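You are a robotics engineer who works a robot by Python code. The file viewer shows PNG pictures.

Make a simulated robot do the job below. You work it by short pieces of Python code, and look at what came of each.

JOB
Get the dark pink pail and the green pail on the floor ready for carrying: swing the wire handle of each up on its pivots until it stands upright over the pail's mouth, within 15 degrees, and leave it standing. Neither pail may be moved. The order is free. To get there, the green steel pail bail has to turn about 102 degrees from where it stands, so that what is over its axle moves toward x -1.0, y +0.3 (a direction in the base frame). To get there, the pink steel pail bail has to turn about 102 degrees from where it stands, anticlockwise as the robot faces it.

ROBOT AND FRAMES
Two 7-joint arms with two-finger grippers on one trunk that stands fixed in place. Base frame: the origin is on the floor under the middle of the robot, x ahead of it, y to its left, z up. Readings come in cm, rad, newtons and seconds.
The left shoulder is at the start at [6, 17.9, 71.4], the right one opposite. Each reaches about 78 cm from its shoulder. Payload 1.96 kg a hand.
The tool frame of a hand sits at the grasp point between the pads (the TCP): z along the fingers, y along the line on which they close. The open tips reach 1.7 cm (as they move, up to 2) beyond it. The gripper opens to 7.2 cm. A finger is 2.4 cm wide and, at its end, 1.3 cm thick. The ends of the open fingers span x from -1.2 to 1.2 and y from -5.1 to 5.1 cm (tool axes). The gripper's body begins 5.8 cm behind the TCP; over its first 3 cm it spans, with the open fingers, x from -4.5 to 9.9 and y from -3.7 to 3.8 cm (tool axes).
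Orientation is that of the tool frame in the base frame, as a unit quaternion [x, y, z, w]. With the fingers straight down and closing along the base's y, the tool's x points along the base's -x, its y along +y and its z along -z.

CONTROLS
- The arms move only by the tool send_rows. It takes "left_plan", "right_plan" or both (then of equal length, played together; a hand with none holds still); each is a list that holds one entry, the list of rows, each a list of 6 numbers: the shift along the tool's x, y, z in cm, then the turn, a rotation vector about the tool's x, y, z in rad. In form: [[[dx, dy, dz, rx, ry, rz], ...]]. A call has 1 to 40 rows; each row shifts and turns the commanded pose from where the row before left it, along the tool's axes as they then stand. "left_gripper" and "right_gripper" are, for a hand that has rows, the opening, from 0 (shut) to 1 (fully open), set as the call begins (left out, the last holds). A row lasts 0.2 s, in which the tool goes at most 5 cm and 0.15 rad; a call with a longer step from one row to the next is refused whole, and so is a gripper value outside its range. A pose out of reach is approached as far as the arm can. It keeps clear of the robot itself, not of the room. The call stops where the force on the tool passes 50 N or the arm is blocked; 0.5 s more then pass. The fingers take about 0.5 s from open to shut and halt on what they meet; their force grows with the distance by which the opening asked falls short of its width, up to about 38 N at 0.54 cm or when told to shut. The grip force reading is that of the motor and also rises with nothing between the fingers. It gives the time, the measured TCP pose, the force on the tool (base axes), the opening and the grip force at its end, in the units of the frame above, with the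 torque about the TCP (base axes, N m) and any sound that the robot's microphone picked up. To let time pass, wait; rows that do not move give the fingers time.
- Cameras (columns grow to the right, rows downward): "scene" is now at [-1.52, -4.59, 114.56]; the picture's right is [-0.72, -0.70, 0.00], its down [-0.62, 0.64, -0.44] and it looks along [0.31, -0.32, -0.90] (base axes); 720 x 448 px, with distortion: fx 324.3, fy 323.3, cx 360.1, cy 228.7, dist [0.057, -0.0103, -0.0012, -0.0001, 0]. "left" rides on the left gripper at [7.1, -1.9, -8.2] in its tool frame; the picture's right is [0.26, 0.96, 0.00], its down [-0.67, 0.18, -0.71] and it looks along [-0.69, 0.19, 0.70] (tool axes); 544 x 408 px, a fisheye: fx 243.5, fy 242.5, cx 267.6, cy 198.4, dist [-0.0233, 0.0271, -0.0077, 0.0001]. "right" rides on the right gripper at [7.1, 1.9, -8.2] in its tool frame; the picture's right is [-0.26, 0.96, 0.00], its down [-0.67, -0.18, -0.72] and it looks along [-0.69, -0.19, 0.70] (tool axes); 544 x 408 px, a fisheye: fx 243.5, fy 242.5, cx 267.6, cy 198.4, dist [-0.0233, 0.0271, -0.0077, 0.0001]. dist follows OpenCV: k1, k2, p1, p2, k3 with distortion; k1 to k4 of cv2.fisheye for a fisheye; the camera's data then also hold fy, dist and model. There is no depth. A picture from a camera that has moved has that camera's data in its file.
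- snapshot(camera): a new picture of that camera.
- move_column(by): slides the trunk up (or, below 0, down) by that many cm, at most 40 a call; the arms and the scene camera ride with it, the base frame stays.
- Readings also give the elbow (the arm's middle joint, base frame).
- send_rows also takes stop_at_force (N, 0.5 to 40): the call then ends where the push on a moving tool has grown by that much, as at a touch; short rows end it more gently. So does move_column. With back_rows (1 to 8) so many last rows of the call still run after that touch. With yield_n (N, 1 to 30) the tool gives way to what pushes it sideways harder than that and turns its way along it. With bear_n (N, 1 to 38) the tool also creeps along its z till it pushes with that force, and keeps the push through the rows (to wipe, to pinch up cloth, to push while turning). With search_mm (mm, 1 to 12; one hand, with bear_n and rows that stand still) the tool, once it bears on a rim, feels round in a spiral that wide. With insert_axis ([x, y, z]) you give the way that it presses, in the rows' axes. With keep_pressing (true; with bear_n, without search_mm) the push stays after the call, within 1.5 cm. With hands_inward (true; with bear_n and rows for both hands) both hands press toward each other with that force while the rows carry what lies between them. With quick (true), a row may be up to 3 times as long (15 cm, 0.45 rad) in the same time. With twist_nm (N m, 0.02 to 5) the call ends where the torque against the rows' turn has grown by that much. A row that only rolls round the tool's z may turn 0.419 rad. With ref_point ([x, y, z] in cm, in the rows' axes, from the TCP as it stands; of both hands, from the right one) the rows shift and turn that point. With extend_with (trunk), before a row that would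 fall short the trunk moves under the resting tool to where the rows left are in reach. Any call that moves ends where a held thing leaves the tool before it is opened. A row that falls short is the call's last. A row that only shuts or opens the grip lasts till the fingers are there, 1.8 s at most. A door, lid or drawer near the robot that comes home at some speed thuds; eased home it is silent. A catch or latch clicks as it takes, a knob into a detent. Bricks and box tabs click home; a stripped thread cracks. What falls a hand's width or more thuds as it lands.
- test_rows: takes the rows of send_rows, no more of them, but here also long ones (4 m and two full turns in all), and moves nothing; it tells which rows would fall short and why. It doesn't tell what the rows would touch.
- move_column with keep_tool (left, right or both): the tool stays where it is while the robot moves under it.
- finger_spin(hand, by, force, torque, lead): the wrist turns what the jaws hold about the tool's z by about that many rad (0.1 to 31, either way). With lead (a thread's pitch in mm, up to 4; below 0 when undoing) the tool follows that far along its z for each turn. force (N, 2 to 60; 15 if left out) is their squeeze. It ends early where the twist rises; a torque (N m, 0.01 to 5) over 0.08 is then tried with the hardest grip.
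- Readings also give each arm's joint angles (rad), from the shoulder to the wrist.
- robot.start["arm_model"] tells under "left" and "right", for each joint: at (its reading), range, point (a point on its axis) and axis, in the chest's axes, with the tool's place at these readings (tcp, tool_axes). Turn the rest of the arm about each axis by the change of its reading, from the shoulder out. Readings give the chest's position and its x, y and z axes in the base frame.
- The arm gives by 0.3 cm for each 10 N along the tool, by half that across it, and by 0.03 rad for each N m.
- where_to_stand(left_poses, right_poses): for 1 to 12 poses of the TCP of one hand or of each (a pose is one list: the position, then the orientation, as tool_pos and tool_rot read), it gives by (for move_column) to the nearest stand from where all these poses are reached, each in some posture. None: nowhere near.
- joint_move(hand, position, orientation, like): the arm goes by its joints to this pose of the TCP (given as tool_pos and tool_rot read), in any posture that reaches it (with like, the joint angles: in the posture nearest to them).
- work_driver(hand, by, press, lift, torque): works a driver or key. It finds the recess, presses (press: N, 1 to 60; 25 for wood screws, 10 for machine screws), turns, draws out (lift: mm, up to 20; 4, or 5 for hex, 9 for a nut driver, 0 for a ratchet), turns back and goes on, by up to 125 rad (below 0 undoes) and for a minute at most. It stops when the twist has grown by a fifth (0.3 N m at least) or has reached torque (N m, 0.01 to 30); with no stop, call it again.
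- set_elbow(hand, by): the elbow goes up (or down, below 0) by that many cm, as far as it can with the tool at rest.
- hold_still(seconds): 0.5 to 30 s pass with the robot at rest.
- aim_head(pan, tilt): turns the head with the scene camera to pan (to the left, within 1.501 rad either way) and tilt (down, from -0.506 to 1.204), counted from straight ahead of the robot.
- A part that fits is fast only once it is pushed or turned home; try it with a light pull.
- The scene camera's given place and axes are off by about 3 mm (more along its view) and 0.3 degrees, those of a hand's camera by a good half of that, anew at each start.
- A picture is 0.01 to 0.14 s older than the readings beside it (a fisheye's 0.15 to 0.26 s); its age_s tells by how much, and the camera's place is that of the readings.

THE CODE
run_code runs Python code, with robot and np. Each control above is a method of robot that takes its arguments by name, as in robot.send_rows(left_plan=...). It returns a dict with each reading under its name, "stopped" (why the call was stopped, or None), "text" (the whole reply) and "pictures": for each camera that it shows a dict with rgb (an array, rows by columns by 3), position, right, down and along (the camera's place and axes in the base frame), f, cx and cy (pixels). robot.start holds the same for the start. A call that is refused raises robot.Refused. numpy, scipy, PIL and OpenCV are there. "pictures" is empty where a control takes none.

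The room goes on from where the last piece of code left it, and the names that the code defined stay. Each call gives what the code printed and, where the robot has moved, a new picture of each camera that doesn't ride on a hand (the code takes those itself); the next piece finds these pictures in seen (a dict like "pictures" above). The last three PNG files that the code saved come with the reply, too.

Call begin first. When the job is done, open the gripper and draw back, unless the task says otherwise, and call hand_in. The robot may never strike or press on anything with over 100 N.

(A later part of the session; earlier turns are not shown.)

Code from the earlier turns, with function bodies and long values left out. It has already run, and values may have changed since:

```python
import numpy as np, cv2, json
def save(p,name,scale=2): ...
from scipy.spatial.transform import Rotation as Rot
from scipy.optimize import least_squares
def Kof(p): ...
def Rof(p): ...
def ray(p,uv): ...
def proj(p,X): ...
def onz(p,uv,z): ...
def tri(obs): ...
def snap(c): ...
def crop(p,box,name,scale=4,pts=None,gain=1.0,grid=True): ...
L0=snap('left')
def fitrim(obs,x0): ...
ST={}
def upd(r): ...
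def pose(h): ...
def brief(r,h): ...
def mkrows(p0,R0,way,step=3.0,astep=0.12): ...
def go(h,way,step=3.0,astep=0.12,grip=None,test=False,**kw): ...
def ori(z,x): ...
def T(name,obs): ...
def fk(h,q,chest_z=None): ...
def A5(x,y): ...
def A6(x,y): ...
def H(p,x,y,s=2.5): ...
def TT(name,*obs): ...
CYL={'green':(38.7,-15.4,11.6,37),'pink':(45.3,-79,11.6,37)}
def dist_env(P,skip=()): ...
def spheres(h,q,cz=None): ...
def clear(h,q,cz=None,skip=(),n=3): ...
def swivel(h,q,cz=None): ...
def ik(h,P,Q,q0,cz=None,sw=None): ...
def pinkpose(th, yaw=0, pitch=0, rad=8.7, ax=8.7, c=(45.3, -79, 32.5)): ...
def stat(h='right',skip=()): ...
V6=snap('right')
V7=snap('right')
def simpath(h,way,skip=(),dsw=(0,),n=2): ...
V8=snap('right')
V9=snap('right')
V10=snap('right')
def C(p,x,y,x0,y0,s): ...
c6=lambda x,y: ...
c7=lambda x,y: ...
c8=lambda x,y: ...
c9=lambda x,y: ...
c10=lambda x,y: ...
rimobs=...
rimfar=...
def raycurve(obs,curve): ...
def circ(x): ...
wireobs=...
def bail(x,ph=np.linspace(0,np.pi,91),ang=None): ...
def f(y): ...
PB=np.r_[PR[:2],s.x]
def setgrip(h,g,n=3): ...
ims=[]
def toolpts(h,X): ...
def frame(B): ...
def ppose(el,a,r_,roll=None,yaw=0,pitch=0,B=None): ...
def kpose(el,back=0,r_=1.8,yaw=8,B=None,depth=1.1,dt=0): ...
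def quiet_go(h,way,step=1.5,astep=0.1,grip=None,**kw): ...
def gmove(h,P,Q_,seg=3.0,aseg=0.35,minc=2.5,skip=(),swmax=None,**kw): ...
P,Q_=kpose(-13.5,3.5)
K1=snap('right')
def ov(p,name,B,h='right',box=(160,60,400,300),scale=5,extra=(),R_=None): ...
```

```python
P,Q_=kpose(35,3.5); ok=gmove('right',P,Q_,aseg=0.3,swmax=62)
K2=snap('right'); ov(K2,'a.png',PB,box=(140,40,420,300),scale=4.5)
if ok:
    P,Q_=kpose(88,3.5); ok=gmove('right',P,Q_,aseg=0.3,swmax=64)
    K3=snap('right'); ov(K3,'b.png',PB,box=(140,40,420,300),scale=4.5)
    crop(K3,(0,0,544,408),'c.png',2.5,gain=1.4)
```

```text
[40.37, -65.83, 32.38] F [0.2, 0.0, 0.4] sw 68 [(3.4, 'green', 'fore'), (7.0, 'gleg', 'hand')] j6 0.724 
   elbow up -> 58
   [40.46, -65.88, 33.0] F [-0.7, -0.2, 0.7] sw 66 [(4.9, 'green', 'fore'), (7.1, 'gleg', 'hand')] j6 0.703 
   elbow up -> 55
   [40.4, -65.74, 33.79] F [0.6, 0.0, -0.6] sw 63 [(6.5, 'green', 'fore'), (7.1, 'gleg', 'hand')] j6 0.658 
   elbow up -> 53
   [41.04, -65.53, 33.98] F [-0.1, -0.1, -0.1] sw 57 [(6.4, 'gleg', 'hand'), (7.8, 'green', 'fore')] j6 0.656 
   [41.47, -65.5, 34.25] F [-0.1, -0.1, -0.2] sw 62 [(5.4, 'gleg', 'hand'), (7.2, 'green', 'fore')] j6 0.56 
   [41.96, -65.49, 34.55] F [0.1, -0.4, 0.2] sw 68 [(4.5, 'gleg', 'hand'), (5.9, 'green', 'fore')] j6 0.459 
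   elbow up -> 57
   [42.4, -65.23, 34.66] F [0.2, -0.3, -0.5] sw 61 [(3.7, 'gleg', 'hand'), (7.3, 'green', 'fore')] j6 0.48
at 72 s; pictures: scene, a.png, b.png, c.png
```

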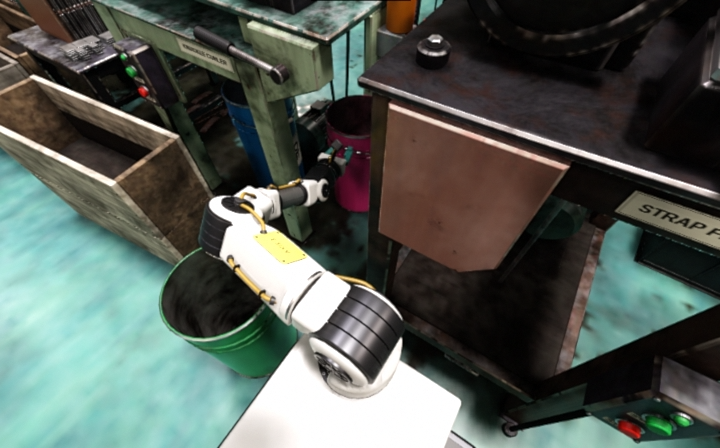

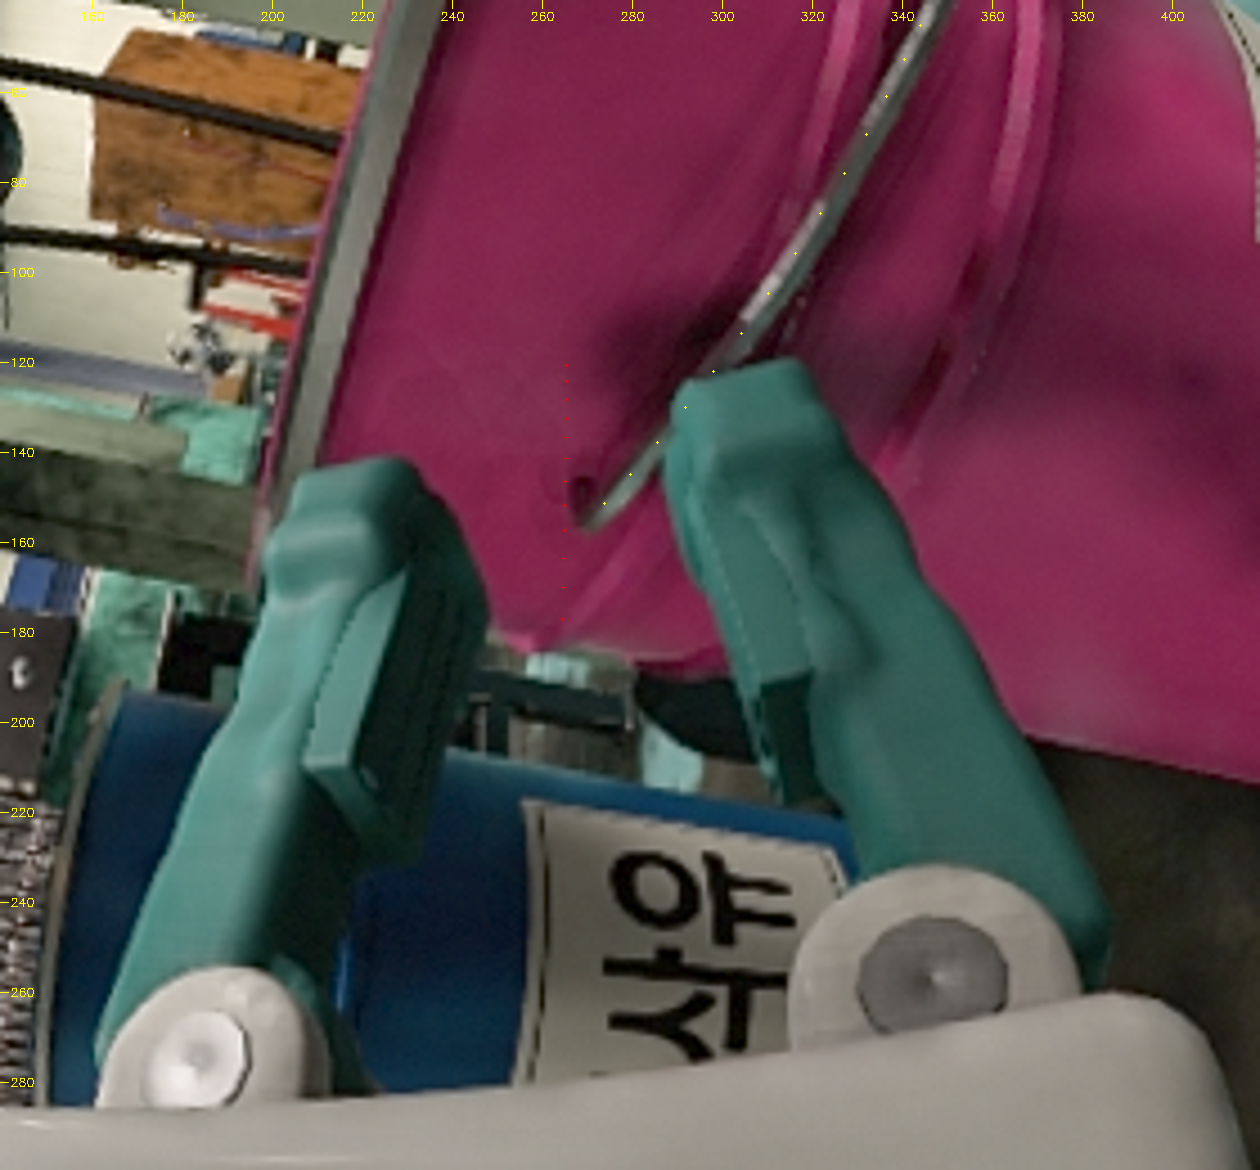

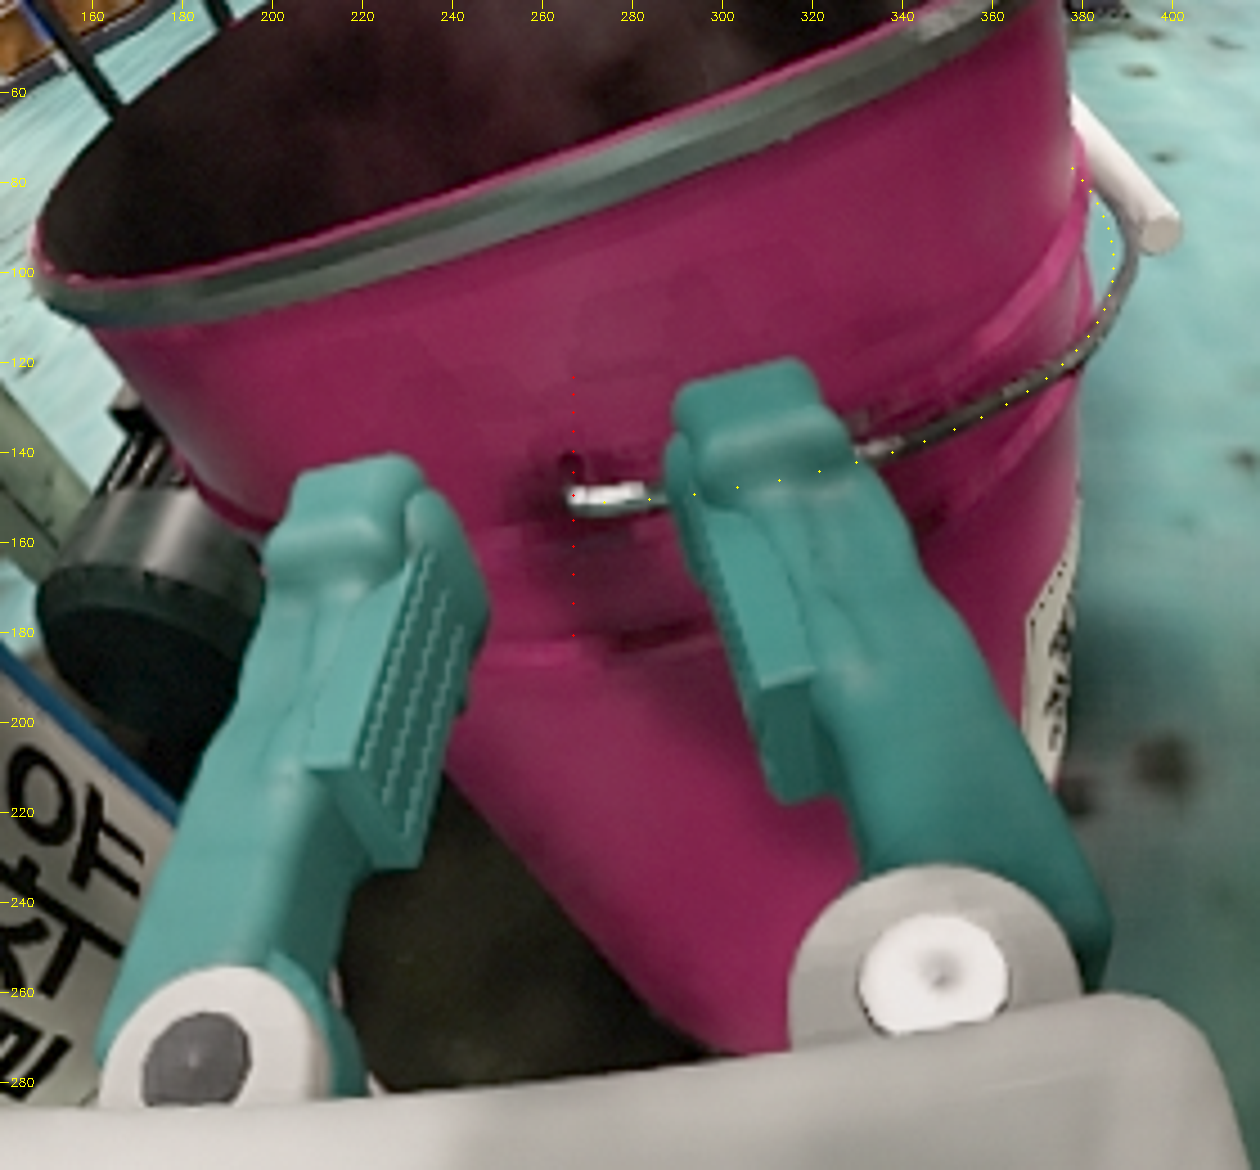

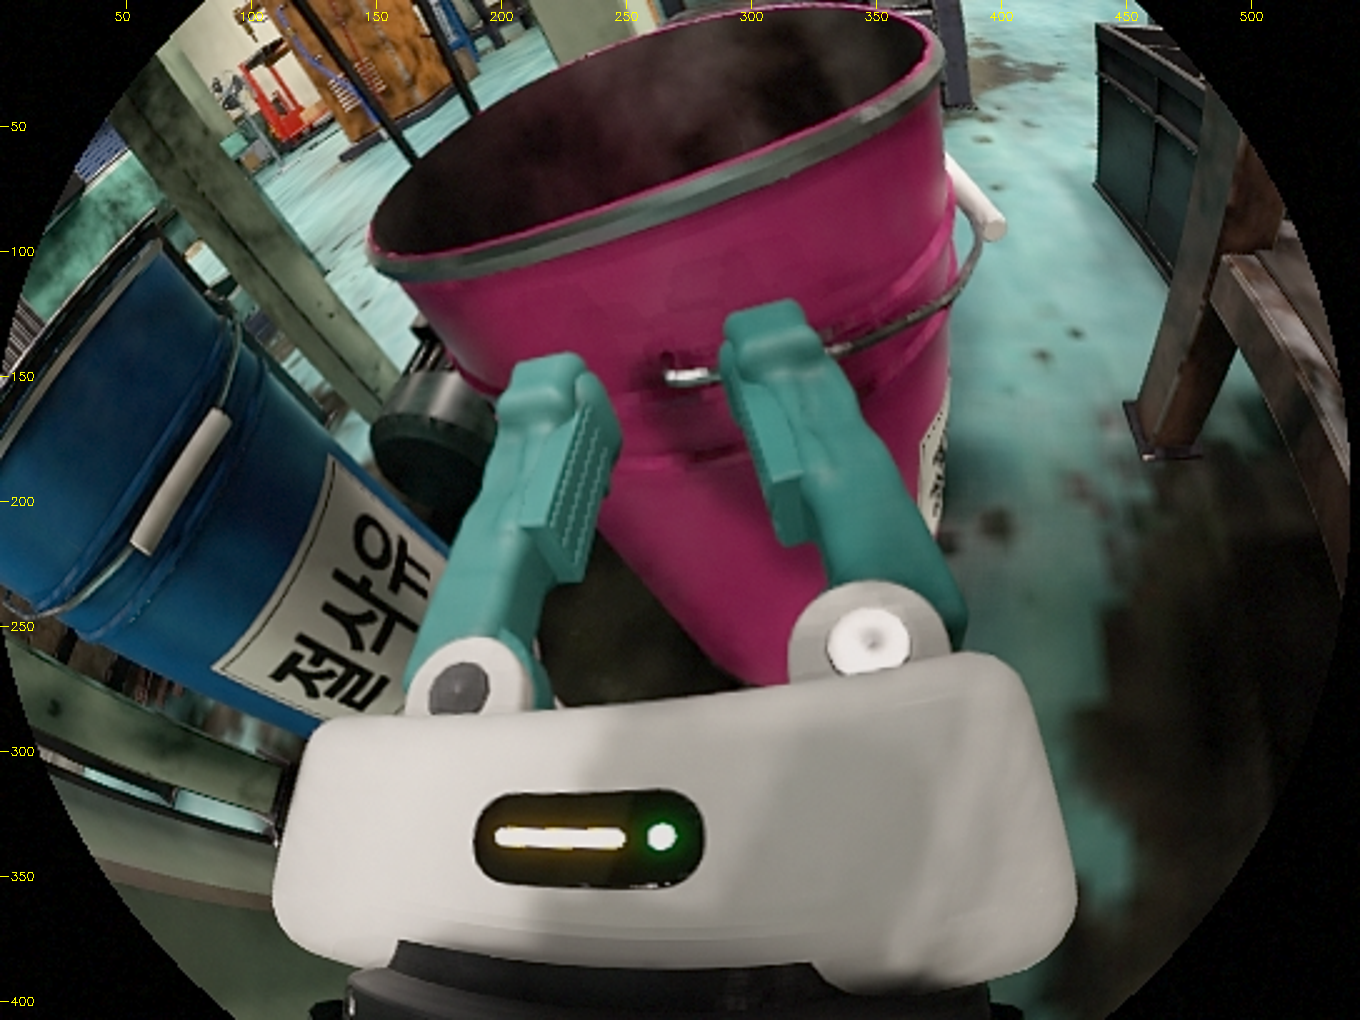

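```python
k1=lambda x,y:C(K1,x,y,160,60,5); k2=lambda x,y:C(K2,x,y,140,40,4.5); k3=lambda x,y:C(K3,x,y,140,40,4.5); k3f=lambda x,y:C(K3,x,y,0,0,2.5)
pvobs=[c6(762,239),c7(763,513),c8(845,659),c9(608,738),c10(742,857),k1(548,503),k2(585,520),k3(572,500)]
stobs=[k2(583,488),k3(570,462),c9(602,720)]
gnobs=[c6(697,83),c7(624,166),c8(714,200),c9(932,440),c10(700,324),k3(1160,232)]
gfobs=[c6(665,95),c7(551,188),c8(635,212),c9(864,353),c10(663,298)]
wire2=wireobs+[k1(*a) for a in[(410,30),(450,200),(500,360)]]+[k2(*a) for a in [(650,465),(750,325),(850,175),(925,30)]]+[k3(*a) for a in[(640,497),(900,445),(1000,405),(1080,355),(1125,280)]]
rim2=rimobs+[k2(*a) for a in[(410,20),(350,220),(300,430)]]+[k3(*a) for a in [(200,300),(400,257),(600,190),(800,105),(950,30)]]
rimfar2=rimfar+[k3f(*a) for a in [(385,200),(470,117),(600,53),(800,6)]]
views=[V6,V7,V8,V9,V10,K1,K2,K3]
def corr(p,m,d=None):
    R=Rof(p); q=dict(p)
    rv=np.array(m[3:6])+(0 if d is None else np.array(d[3:6])); t=np.array(m[:3])+(0 if d is None else np.array(d[:3]))
    R2=R@Rot.from_rotvec(rv).as_matrix(); q['position']=p['position']+R@t; q['right'],q['down'],q['along']=R2.T
    return q
def unpack(x):
    m=x[:6]; d=x[6:6+6*len(views)].reshape(-1,6); y=x[6+6*len(views):]; return m,d,y
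def resid(x):
    m,d,y=unpack(x); cv={id(p):corr(p,m,d[i]) for i,p in enumerate(views)}
    cc=lambda obs:[(cv[id(p)],uv) for p,uv in obs]
    cx,cy,rz,rr,pz,az,a,b,el,wall,gr_,gl_=y
    B=np.array([cx,cy,pz,az,a,b,el]); c,ax,side=frame(B); u=side*np.cos(el)+np.array([0,0,np.sin(el)])
    pt=lambda obs,X:np.concatenate([proj(p,X)[0]-np.array(uv) for p,uv in cc(obs)])
    return np.r_[pt(pvobs,c+ax*a)/0.7,pt(stobs,c+ax*wall)/1.0,pt(gnobs,c+u*gr_+ax*gl_)/0.8,pt(gfobs,c+u*gr_-ax*gl_)/0.8,
        raycurve(cc(wire2),bail(B))/0.7,raycurve(cc(rim2),circ([cx,cy,rz,rr]))/1.2,raycurve(cc(rimfar2),circ([cx,cy,rz+0.35,rr-0.15]))/1.2,
        m[:3]/0.15,m[3:]/0.003,(d[:,:3]/0.08).ravel(),(d[:,3:]/0.003).ravel()]
x0=np.r_[np.zeros(6+6*len(views)),45.94,-80.96,36.46,10.7,32.25,1.79,11.7,12.1,-0.24,10.5,12.5,3.55]
s=least_squares(resid,x0,loss='soft_l1'); m,d,y=unpack(s.x)
print('mount',m[:3],np.degrees(m[3:])); print(np.c_[d[:,:3],np.degrees(d[:,3:])]); print('cx,cy,rimz,rimr,pz,az,a,b,el,wall,gr,gl',y,np.degrees(y[[5,8]]),np.std(s.fun))
cov=np.linalg.inv(s.jac.T@s.jac); print(np.sqrt(np.diag(cov))[-12:])
MR=m; Y=y
PB=np.array([y[0],y[1],y[4],y[5],y[6],y[7],y[8]]); print('pivot',bail(PB,0))
```

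```text
mount [0.04 0.19 0.1 ] [-0.24 -0.2   0.3 ]
[[ 0.04  0.   -0.02  0.04  0.13  0.03]
 [-0.04  0.01 -0.02  0.   -0.11 -0.04]
 [ 0.03  0.   -0.02  0.03  0.08  0.06]
 [ 0.    0.02 -0.02 -0.04 -0.08  1.05]
 [-0.06  0.06  0.06 -0.33 -0.05 -0.26]
 [ 0.02 -0.06 -0.01  0.07  0.05 -0.03]
 [-0.08 -0.01  0.01 -0.02  0.01 -0.01]
 [ 0.1   0.01  0.05 -0.07 -0.28  0.17]]
cx,cy,rimz,rimr,pz,az,a,b,el,wall,gr,gl [ 45.75 -80.1   36.61  10.49  32.52   1.76  11.29  11.97  -0.25  10.54  12.09   3.46] [100.59 -14.39] 0.8874851056990469
[0.15 0.3  0.1  0.13 0.1  0.01 0.17 0.15 0.01 0.19 0.14 0.13]
pivot [[ 43.67 -69.    32.52]]
at 72 s; pictures: none, as the robot has not moved
```

```python
setgrip('right',0.0,5); F0=snap('right'); crop(F0,(200,110,340,250),'a.png',9,gain=1.5)
setgrip('right',0.3,5); F1=snap('right'); crop(F1,(190,110,340,250),'b.png',9,gain=1.5)
def toolcam(h,m=None):
    sg=1 if h=='right' else -1
    p=dict(F0 if h=='right' else L0); P,R=(pose('right') if h=='right' else (np.array(robot.start['left_tool_pos']),Rot.from_quat(robot.start['left_tool_rot'])))
    p['position']=R.inv().apply(p['position']-P)
    for k in('right','down','along'): p[k]=R.inv().apply(p[k])
    return p if m is None else corr(p,m)
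TC=toolcam('right'); print(TC['position'],TC['right'],TC['down'],TC['along'])
def mirror_tri(tc,uvL,uvR):
    d1=ray(tc,uvL)[0]*[1,-1,1]; o1=tc['position']*[1,-1,1]; d2=ray(tc,uvR)[0]; o2=tc['position']
    A=np.zeros((3,3));b=np.zeros(3)
    for o,d_ in((o1,d1),(o2,d2)):
        M=np.eye(3)-np.outer(d_,d_);A+=M;b+=M@o
    X=np.linalg.solve(A,b); return X,round(np.linalg.norm(np.cross(X-o2,d2)),3)
for tc in (TC,corr(TC,MR)):
  for n,l,r_ in [('knuckle',(197,1060),(934,975)),('padback',(355,770),(762,685)),('padback outer',(305,767),(815,668)),('padback far',(415,865),(778,800)),('tip inner',(405,458),(678,385)),('tip outer',(298,475),(798,360))]:
    print(n,mirror_tri(tc,k3(*l)[1],k3(*r_)[1]))
```

```text
width 0.02 36.3
width 2.18 0.1
[ 7.03  1.87 -8.35] [-0.26  0.96 -0.  ] [-0.67 -0.19 -0.72] [-0.69 -0.19  0.7 ]
knuckle (array([ 1.16,  2.49, -5.15]), np.float64(0.026))
padback (array([ 0.9 ,  1.73, -2.28]), np.float64(0.029))
padback outer (array([ 0.99,  2.17, -2.26]), np.float64(0.003))
padback far (array([-0.38,  1.67, -2.4 ]), np.float64(0.013))
tip inner (array([1.54, 1.49, 1.55]), np.float64(0.037))
tip outer (array([1.58, 2.75, 1.63]), np.float64(0.028))
knuckle (array([ 1.12,  2.42, -5.34]), np.float64(0.033))
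padback (array([ 0.85,  1.69, -2.54]), np.float64(0.021))
padback outer (array([ 0.94,  2.11, -2.52]), np.float64(0.007))
padback far (array([-0.37,  1.62, -2.69]), np.float64(0.006))
tip inner (array([1.44, 1.46, 1.21]), np.float64(0.028))
tip outer (array([1.48, 2.68, 1.28]), np.float64(0.042))
at 75 s; pictures: scene, a.png, b.png
```

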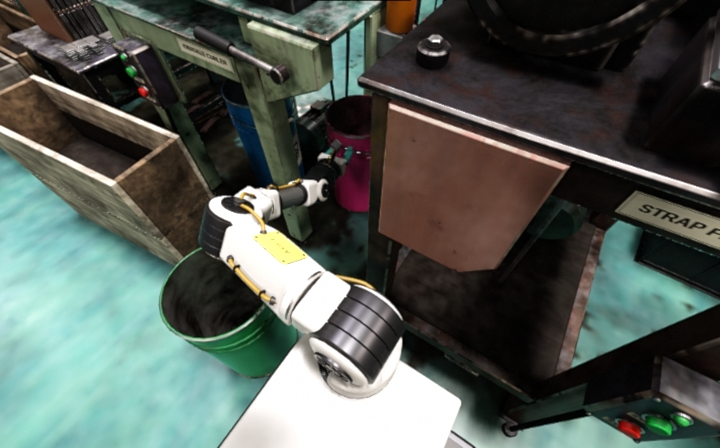

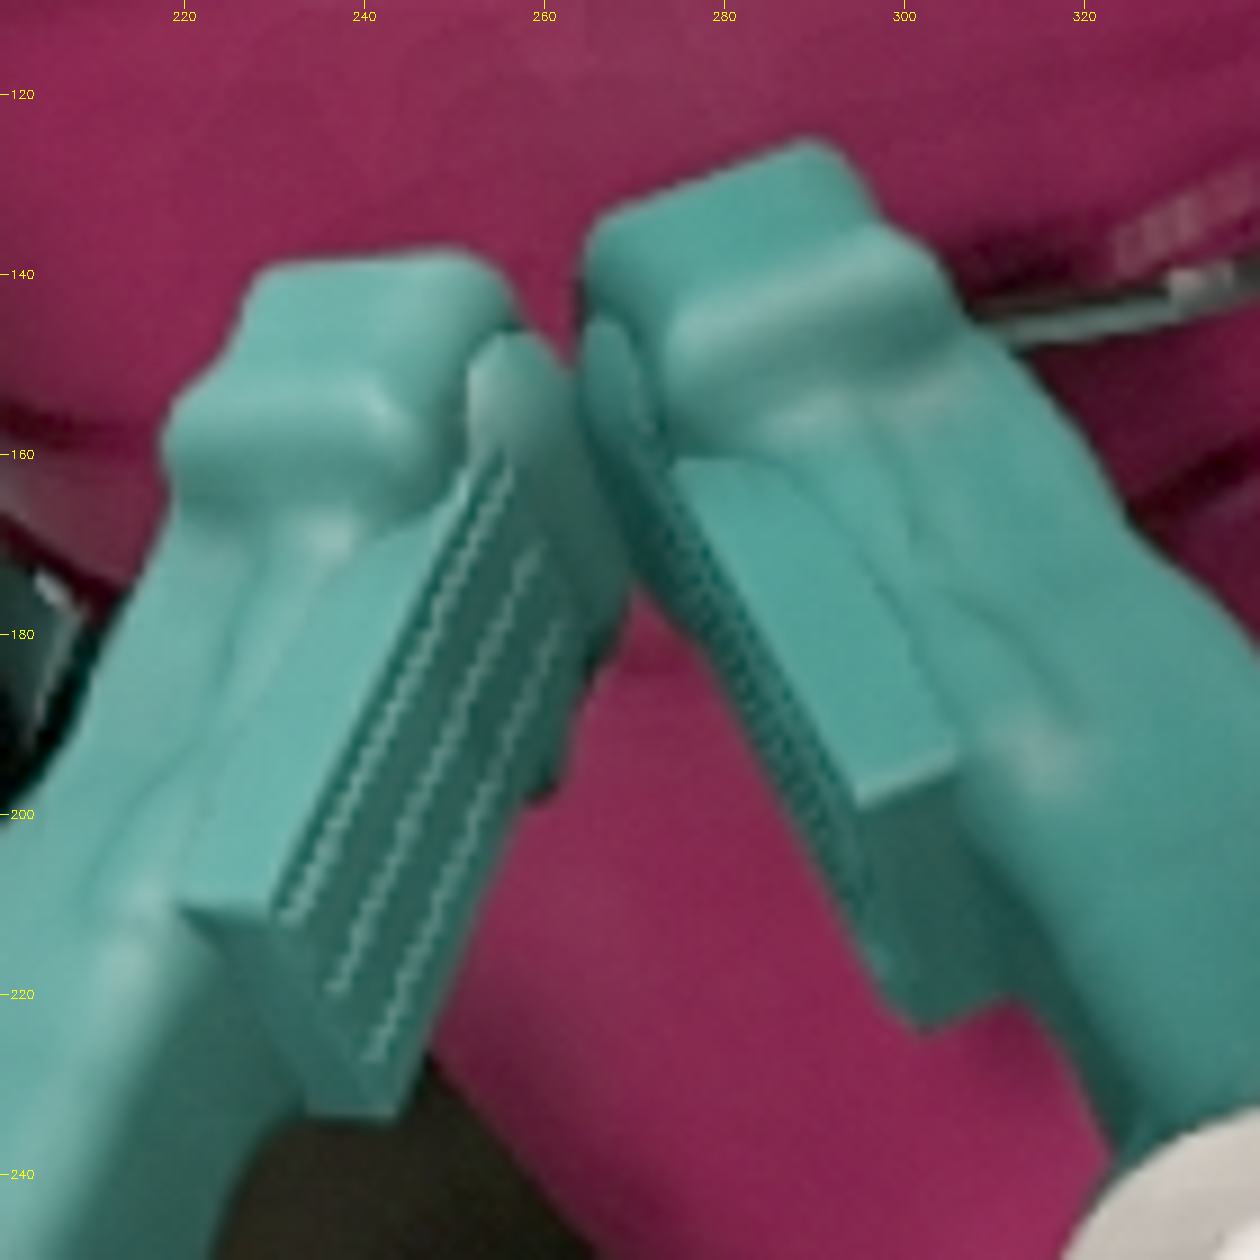

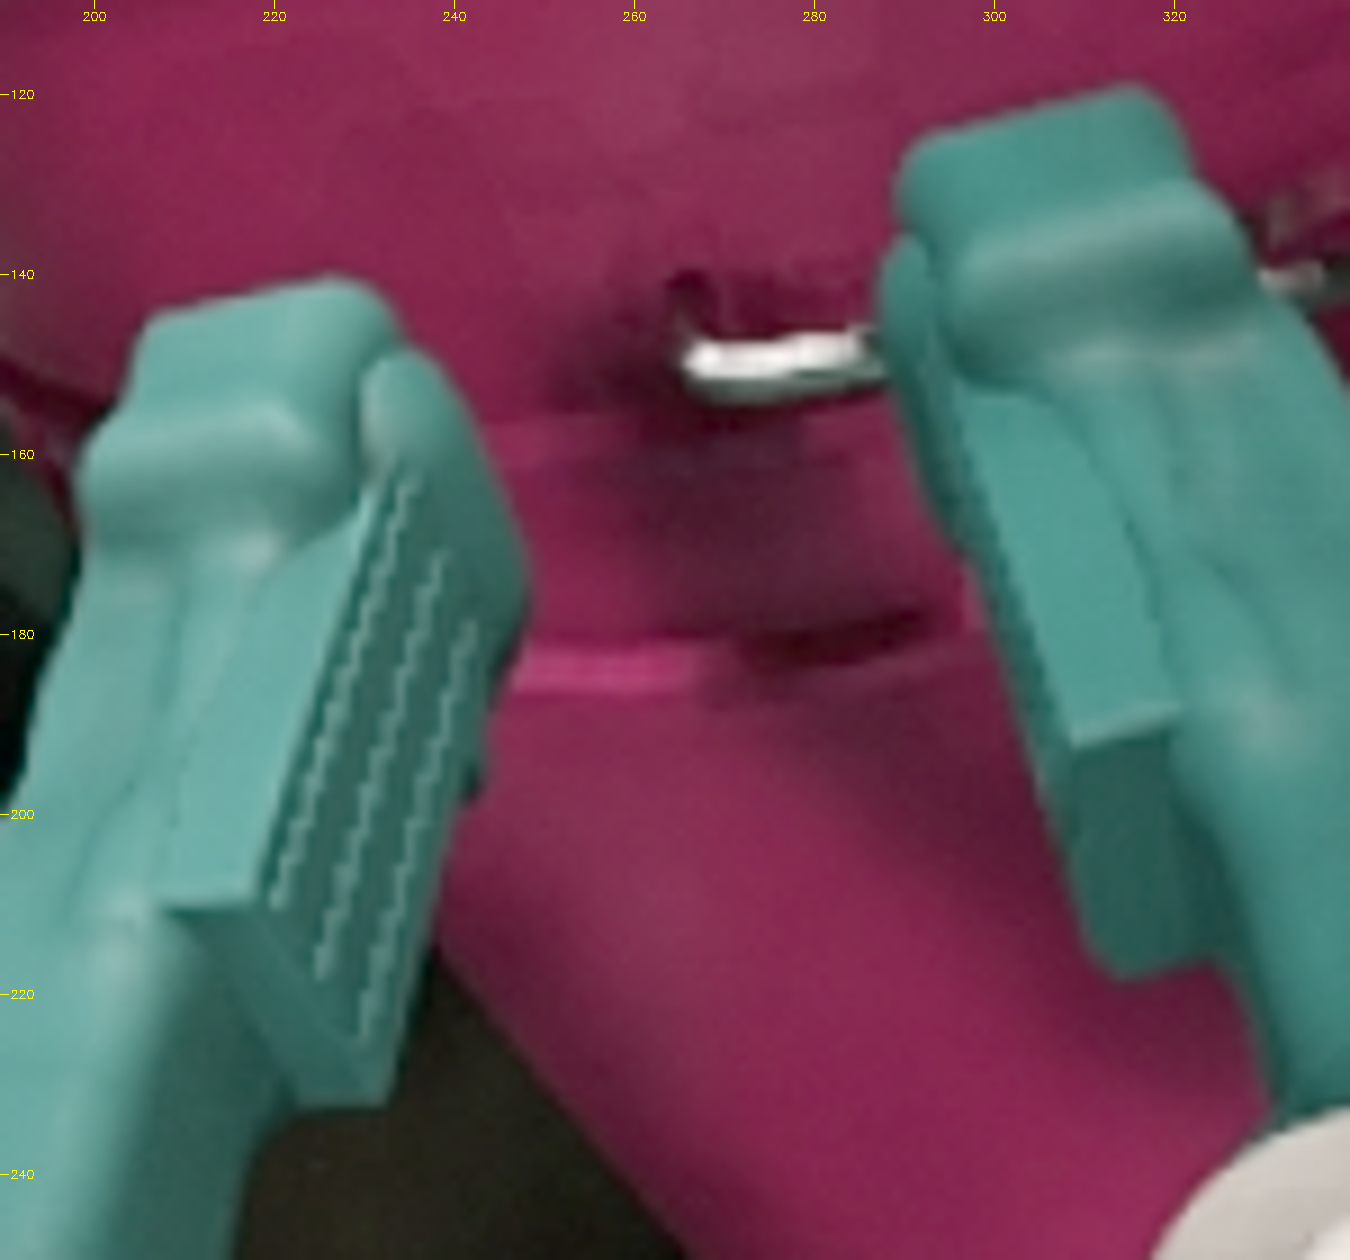

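```python
def tcam(p,h='right'):
    # nominal hand camera in the tool frame
    sg=1 if h=='right' else -1
    q=dict(p); q['position']=np.array([7.08,1.9*sg,-8.25])
    q['right']=np.array([-0.2620*sg,0.9650,0.0]); q['down']=np.array([-0.6747,-0.1835*sg,-0.7149]); q['along']=np.array([-0.6899,-0.1873*sg,0.6993]); return q
print(proj(tcam(F0),[(0.75,0,1.5),(-0.75,0,1.5)]),proj(corr(tcam(F0),MR),[(0.75,0,1.5),(-0.75,0,1.5)]),'seen (263,151) (269.5,173)')
EL0=np.degrees(PB[6])
KP=dict(r_=1.5,yaw=9,depth=1.2)
P,Q_=kpose(35,3.0,**KP); ok=gmove('right',P,Q_,aseg=0.35,swmax=62)
if ok:
    P,Q_=kpose(EL0,2.5,**KP); ok=gmove('right',P,Q_,aseg=0.3,swmax=62)
if ok:
    P,Q_=kpose(EL0,1.0,**KP); ok=gmove('right',P,Q_,aseg=0.3,grip=0.2)
K4=snap('right')
def ov2(p,name,B,h='right',m=None,box=(190,70,350,240),scale=7):
    m=MR if m is None else m
    pc=corr(p,m)
    crop(pc,box,name,scale,gain=1.5,pts=[bail(B,np.linspace(0,np.pi/2,40)),toolpts(h,[(x,0,1.2) for x in np.arange(-1.5,2.6,0.25)])])
ov2(K4,'a.png',PB); brief(ST,'right')
```

```text
[[263.95 149.73]
 [271.8  172.7 ]] [[263.64 144.49]
 [271.73 167.83]] seen (263,151) (269.5,173)
   [42.02, -65.41, 34.34] F [1.1, 0.1, -0.4] sw 55 [(4.5, 'gleg', 'hand'), (8.4, 'green', 'fore')] j6 0.586 
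   [41.58, -65.14, 34.01] F [0.6, 0.1, 0.3] sw 49 [(5.4, 'gleg', 'hand'), (8.3, 'fplate', 'upper')] j6 0.698 
   [41.12, -65.29, 33.61] F [-0.4, 0.8, 0.6] sw 47 [(6.5, 'gleg', 'hand'), (8.0, 'fplate', 'upper')] j6 0.773 
   [41.04, -65.52, 33.05] F [0.0, -0.6, 0.0] sw 55 [(6.2, 'gleg', 'hand'), (7.4, 'green', 'fore')] j6 0.764 
   [41.11, -65.83, 32.75] F [-0.3, -0.2, -0.5] sw 62 [(5.0, 'green', 'fore'), (6.1, 'gleg', 'hand')] j6 0.763 
   [41.01, -65.77, 31.88] F [-0.8, 0.3, 0.9] sw 68 [(2.7, 'green', 'fore'), (6.4, 'gleg', 'hand')] j6 0.75 
   elbow up -> 57
   [41.6, -67.17, 32.2] F [-0.4, -0.2, 0.2] sw 61 [(4.9, 'green', 'fore'), (6.3, 'gleg', 'hand')] j6 0.785 
t 84.5 stop None | right [41.6, -67.17, 32.2] [-0.033, 0.693, -0.69, 0.207] F [-0.4, -0.2, 0.2] T [0.0, 0.01, 0.02] w 1.4 gf 0.1 
   q [0.168, 1.607, -0.888, 1.424, -2.143, 0.785, 2.199] elb [32.03, -24.93, 51.05] chest 54.21
at 85 s; pictures: scene, a.png
```

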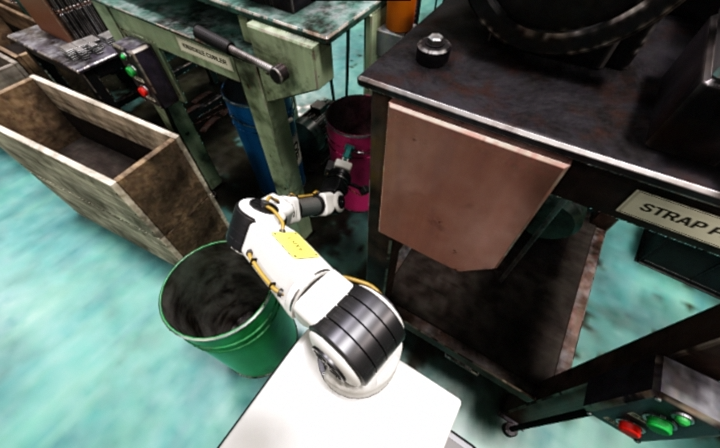

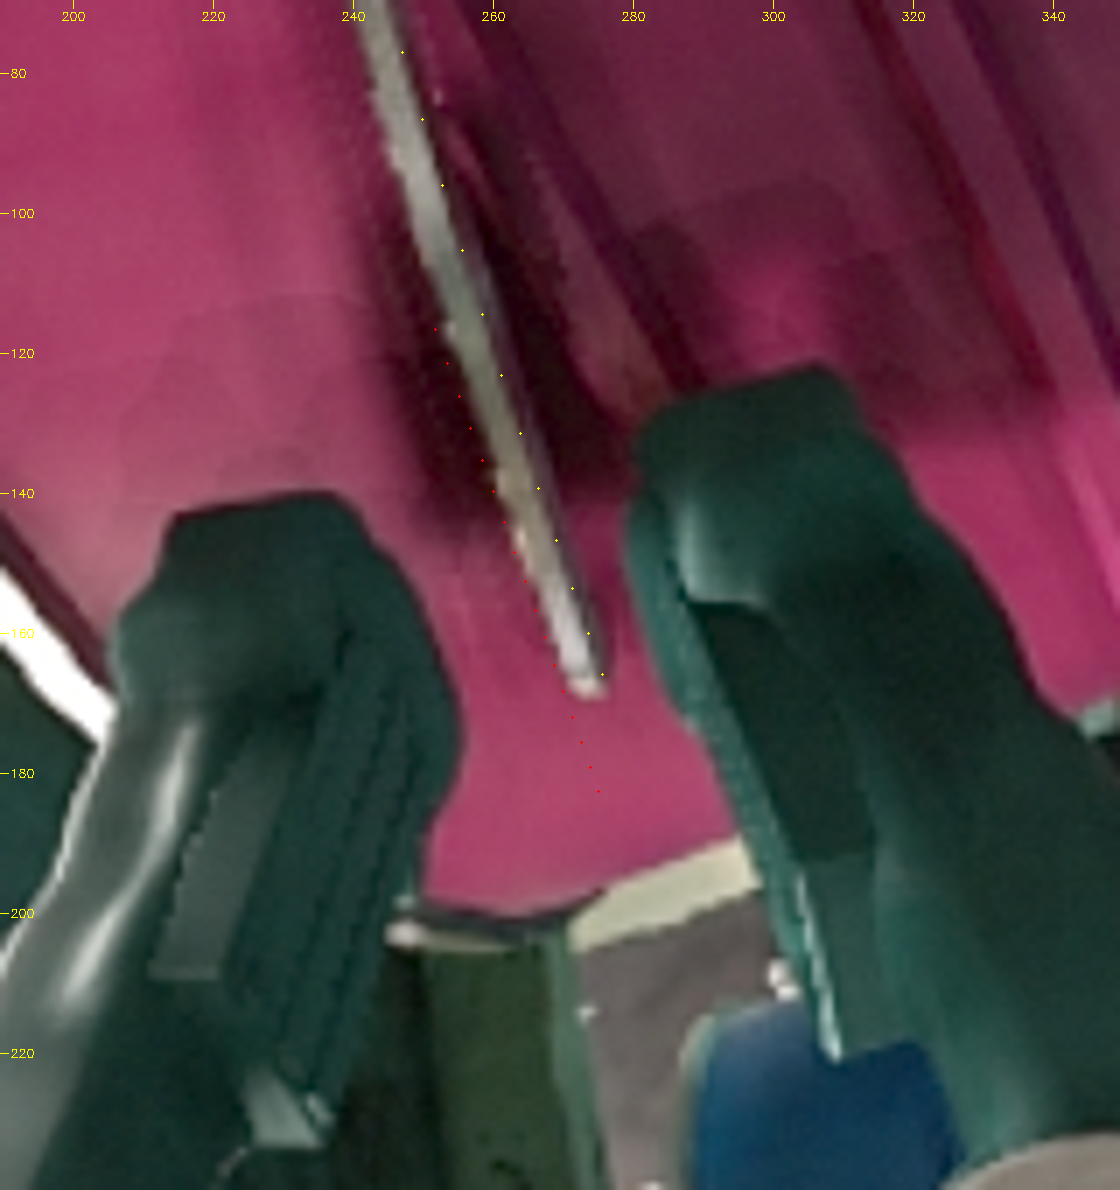

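```python
def rel(h,rows,grip=None,still=0,**kw):
    a={h+'_plan':[[[float(v) for v in r_] for r_ in rows]+[[0.]*6]*still]}
    if grip is not None: a[h+'_gripper']=grip
    return upd(robot.send_rows(**a,**kw))
def track(p0,p1,uv,half=7,search=14):
    g=lambda p:cv2.resize(p['rgb'],None,fx=4,fy=4,interpolation=cv2.INTER_CUBIC).astype(np.float32)
    a,b=g(p0),g(p1); u,v=int(uv[0]*4),int(uv[1]*4); H_=half*4;S_=search*4
    t=a[v-H_:v+H_,u-H_:u+H_]; w=b[v-H_-S_:v+H_+S_,u-H_-S_:u+H_+S_]
    m_=cv2.matchTemplate(w,t,cv2.TM_CCOEFF_NORMED); _,mx,_,loc=cv2.minMaxLoc(m_)
    return np.array(uv)+(np.array(loc)-S_)/4,round(mx,2)
end0=np.array([273.0,166.5]); prev=K4; uv=end0.copy(); PV=bail(PB,0)[0]
off0=end0-proj(corr(K4,MR),PV)[0]
r=rel('right',[],still=5); print('base F',r['right_contact_force'],r['right_wrist_torque'])
log=[K4]
for i in range(4):
    r=rel('right',[[0,0,0.2,0,0,0]],still=5); p=snap('right'); log.append(p)
    uv,sc=track(prev,p,uv,5,8); prev=p
    print(i,r['right_tool_pos'],'F',r['right_contact_force'],'T',r['right_wrist_torque'],'uv',uv,sc,'pred',proj(corr(p,MR),PV)[0]+off0,'sw',round(swivel('right',ST['right_joint angles'])))
    if np.linalg.norm(r['right_contact_force'])>1.8: break
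ov2(p,'a.png',PB); stat()
```

```text
base F [0.2, 0.3, 0.5] [-0.02, 0.03, -0.01]
0 [41.68, -67.41, 32.34] F [0.2, -0.8, -0.3] T [0.03, 0.0, -0.03] uv [273.  169.5] 0.98 pred [270.25 170.61] sw 64
1 [41.6, -67.69, 32.15] F [-0.8, -0.8, 0.3] T [0.03, -0.01, 0.02] uv [272.75 172.5 ] 0.98 pred [269.92 173.26] sw 64
2 [41.76, -67.93, 32.06] F [0.0, -0.4, 0.9] T [-0.01, 0.0, 0.0] uv [271.5  174.75] 0.96 pred [269.92 175.88] sw 64
3 [41.79, -68.05, 32.28] F [-0.4, 0.2, -0.6] T [-0.03, 0.01, -0.02] uv [273.25 176.5 ] 0.95 pred [272.87 178.3 ] sw 64
   swivel 64 clear [(4.8, 'green', 'fore'), (6.3, 'gleg', 'hand'), (7.2, 'pink', 'hand'), (8.1, 'fleg', 'upper')]
at 91 s; pictures: scene, a.png
```

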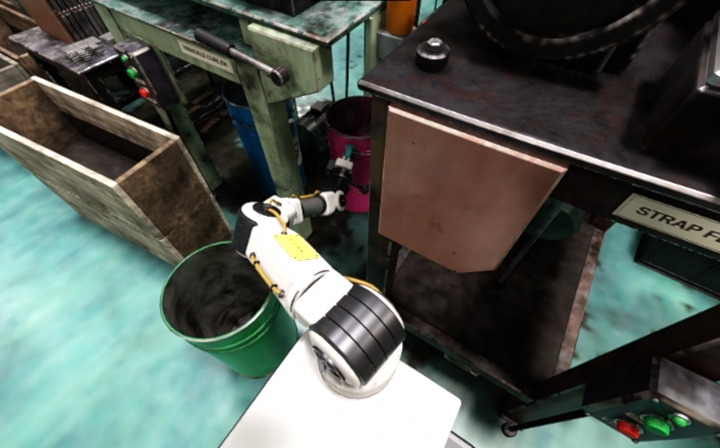

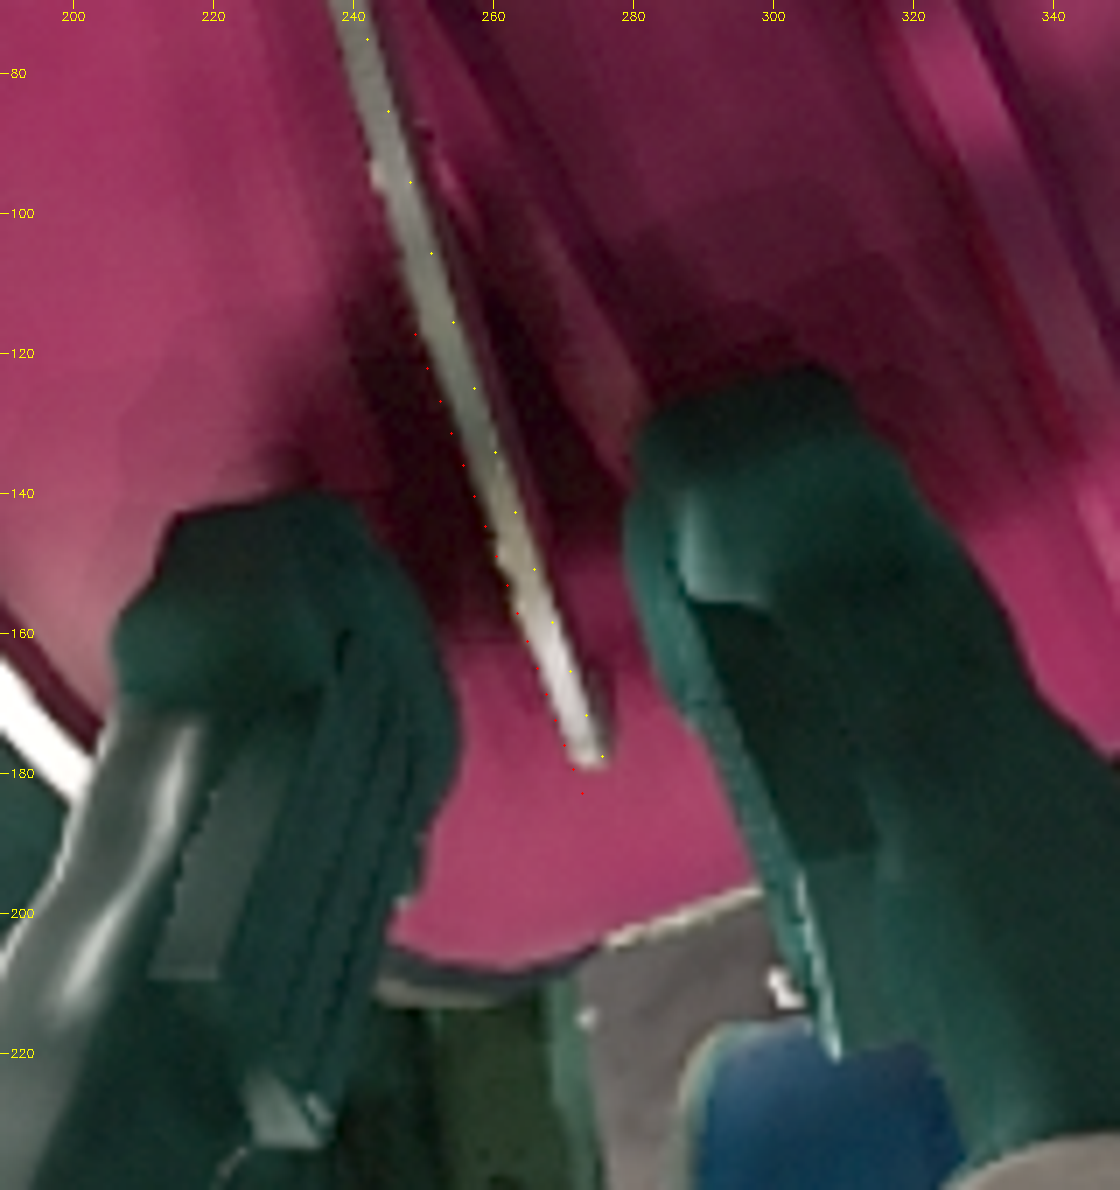

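```python
for i in range(3):
    r=rel('right',[[0,0,0.15,0,0,0]],still=6); p=snap('right'); log.append(p)
    uv2,sc=track(prev,p,uv,5,8); bg,_=track(prev,p,(286,218),7,6); prev=p; dv=uv2[1]-uv[1]; uv=uv2
    print(i,r['right_tool_pos'],'F',r['right_contact_force'],'T',r['right_wrist_torque'],'uv',uv,sc,'dv',dv,'bg',bg-(286,218),'pred',proj(corr(p,MR),PV)[0]+off0,'sw',round(swivel('right',ST['right_joint angles'])))
    if r['right_contact_force'][1]>1.3 or dv<0.7: break
ov2(p,'a.png',PB); stat()
```

```text
0 [41.78, -68.18, 32.19] F [0.4, 0.2, -0.1] T [0.03, 0.04, -0.01] uv [273.   179.25] 0.99 dv 2.75 bg [0. 1.] pred [272.52 180.48] sw 64
1 [41.97, -68.3, 32.22] F [0.1, -0.7, -0.1] T [0.02, 0.0, 0.0] uv [273.   180.25] 0.98 dv 1.0 bg [0.   0.25] pred [273.01 182.3 ] sw 64
2 [41.99, -68.5, 32.18] F [0.7, 0.2, -0.9] T [0.0, 0.03, 0.03] uv [273.   183.25] 0.98 dv 3.0 bg [0. 1.] pred [270.36 184.62] sw 64
   swivel 64 clear [(5.0, 'green', 'fore'), (6.4, 'gleg', 'hand'), (6.7, 'pink', 'hand'), (7.9, 'fleg', 'upper')]
at 95 s; pictures: scene, a.png
```

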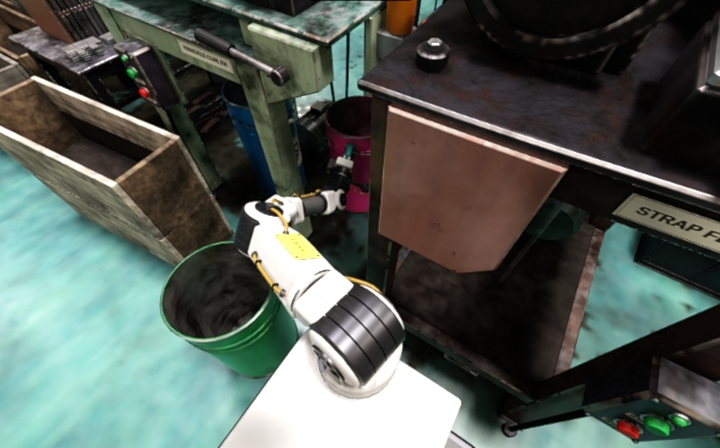

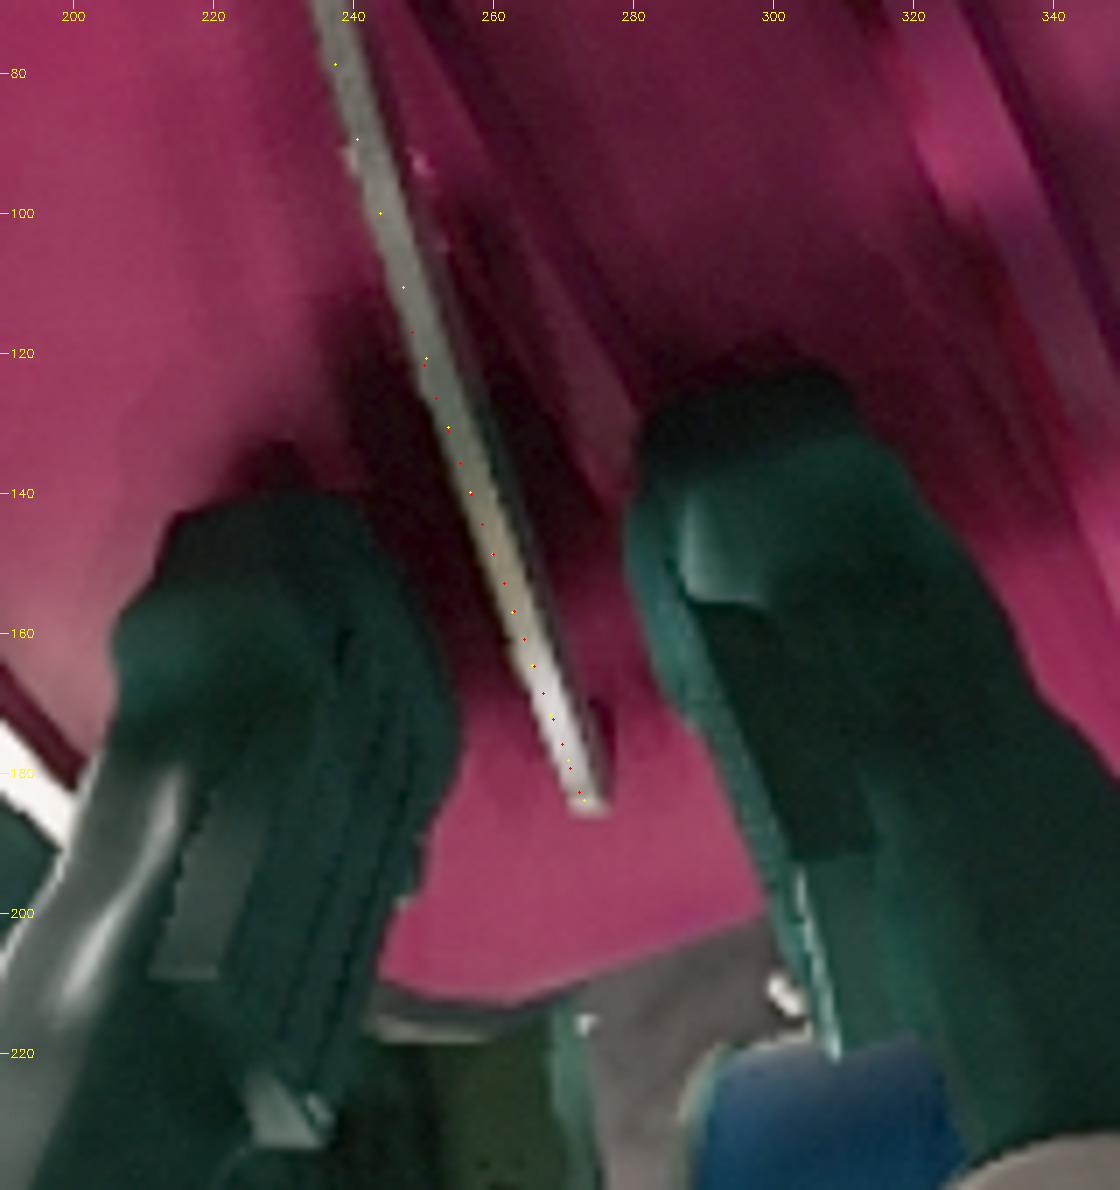

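```python
for i in range(3):
    r=rel('right',[[0,0,0.15,0,0,0]],still=6); p=snap('right'); log.append(p)
    uv2,sc=track(prev,p,uv,5,8); bg,_=track(prev,p,(286,220),7,6); prev=p; dv=uv2[1]-uv[1]; uv=uv2
    print(i,r['right_tool_pos'],'F',r['right_contact_force'],'T',r['right_wrist_torque'],'uv',uv,sc,'dv',dv,'bg',bg-(286,220),'pred',proj(corr(p,MR),PV)[0]+off0,'sw',round(swivel('right',ST['right_joint angles'])))
    if r['right_contact_force'][1]>1.3 or dv<0.7: break
ov2(p,'a.png',PB); stat()
robot.aim_head(pan=-1.0,tilt=0.85); S7=snap('scene'); crop(S7,(300,140,400,260),'b.png',9,gain=1.7)
```

```text
0 [41.98, -68.54, 32.09] F [-0.1, 0.5, -0.3] T [0.01, 0.03, 0.0] uv [273.75 183.75] 0.97 dv 0.5 bg [0.25 0.  ] pred [272.67 184.48] sw 64
   swivel 64 clear [(5.0, 'green', 'fore'), (6.3, 'gleg', 'hand'), (6.7, 'pink', 'hand'), (7.9, 'fleg', 'upper')]
at 98 s; pictures: scene, a.png, b.png
```

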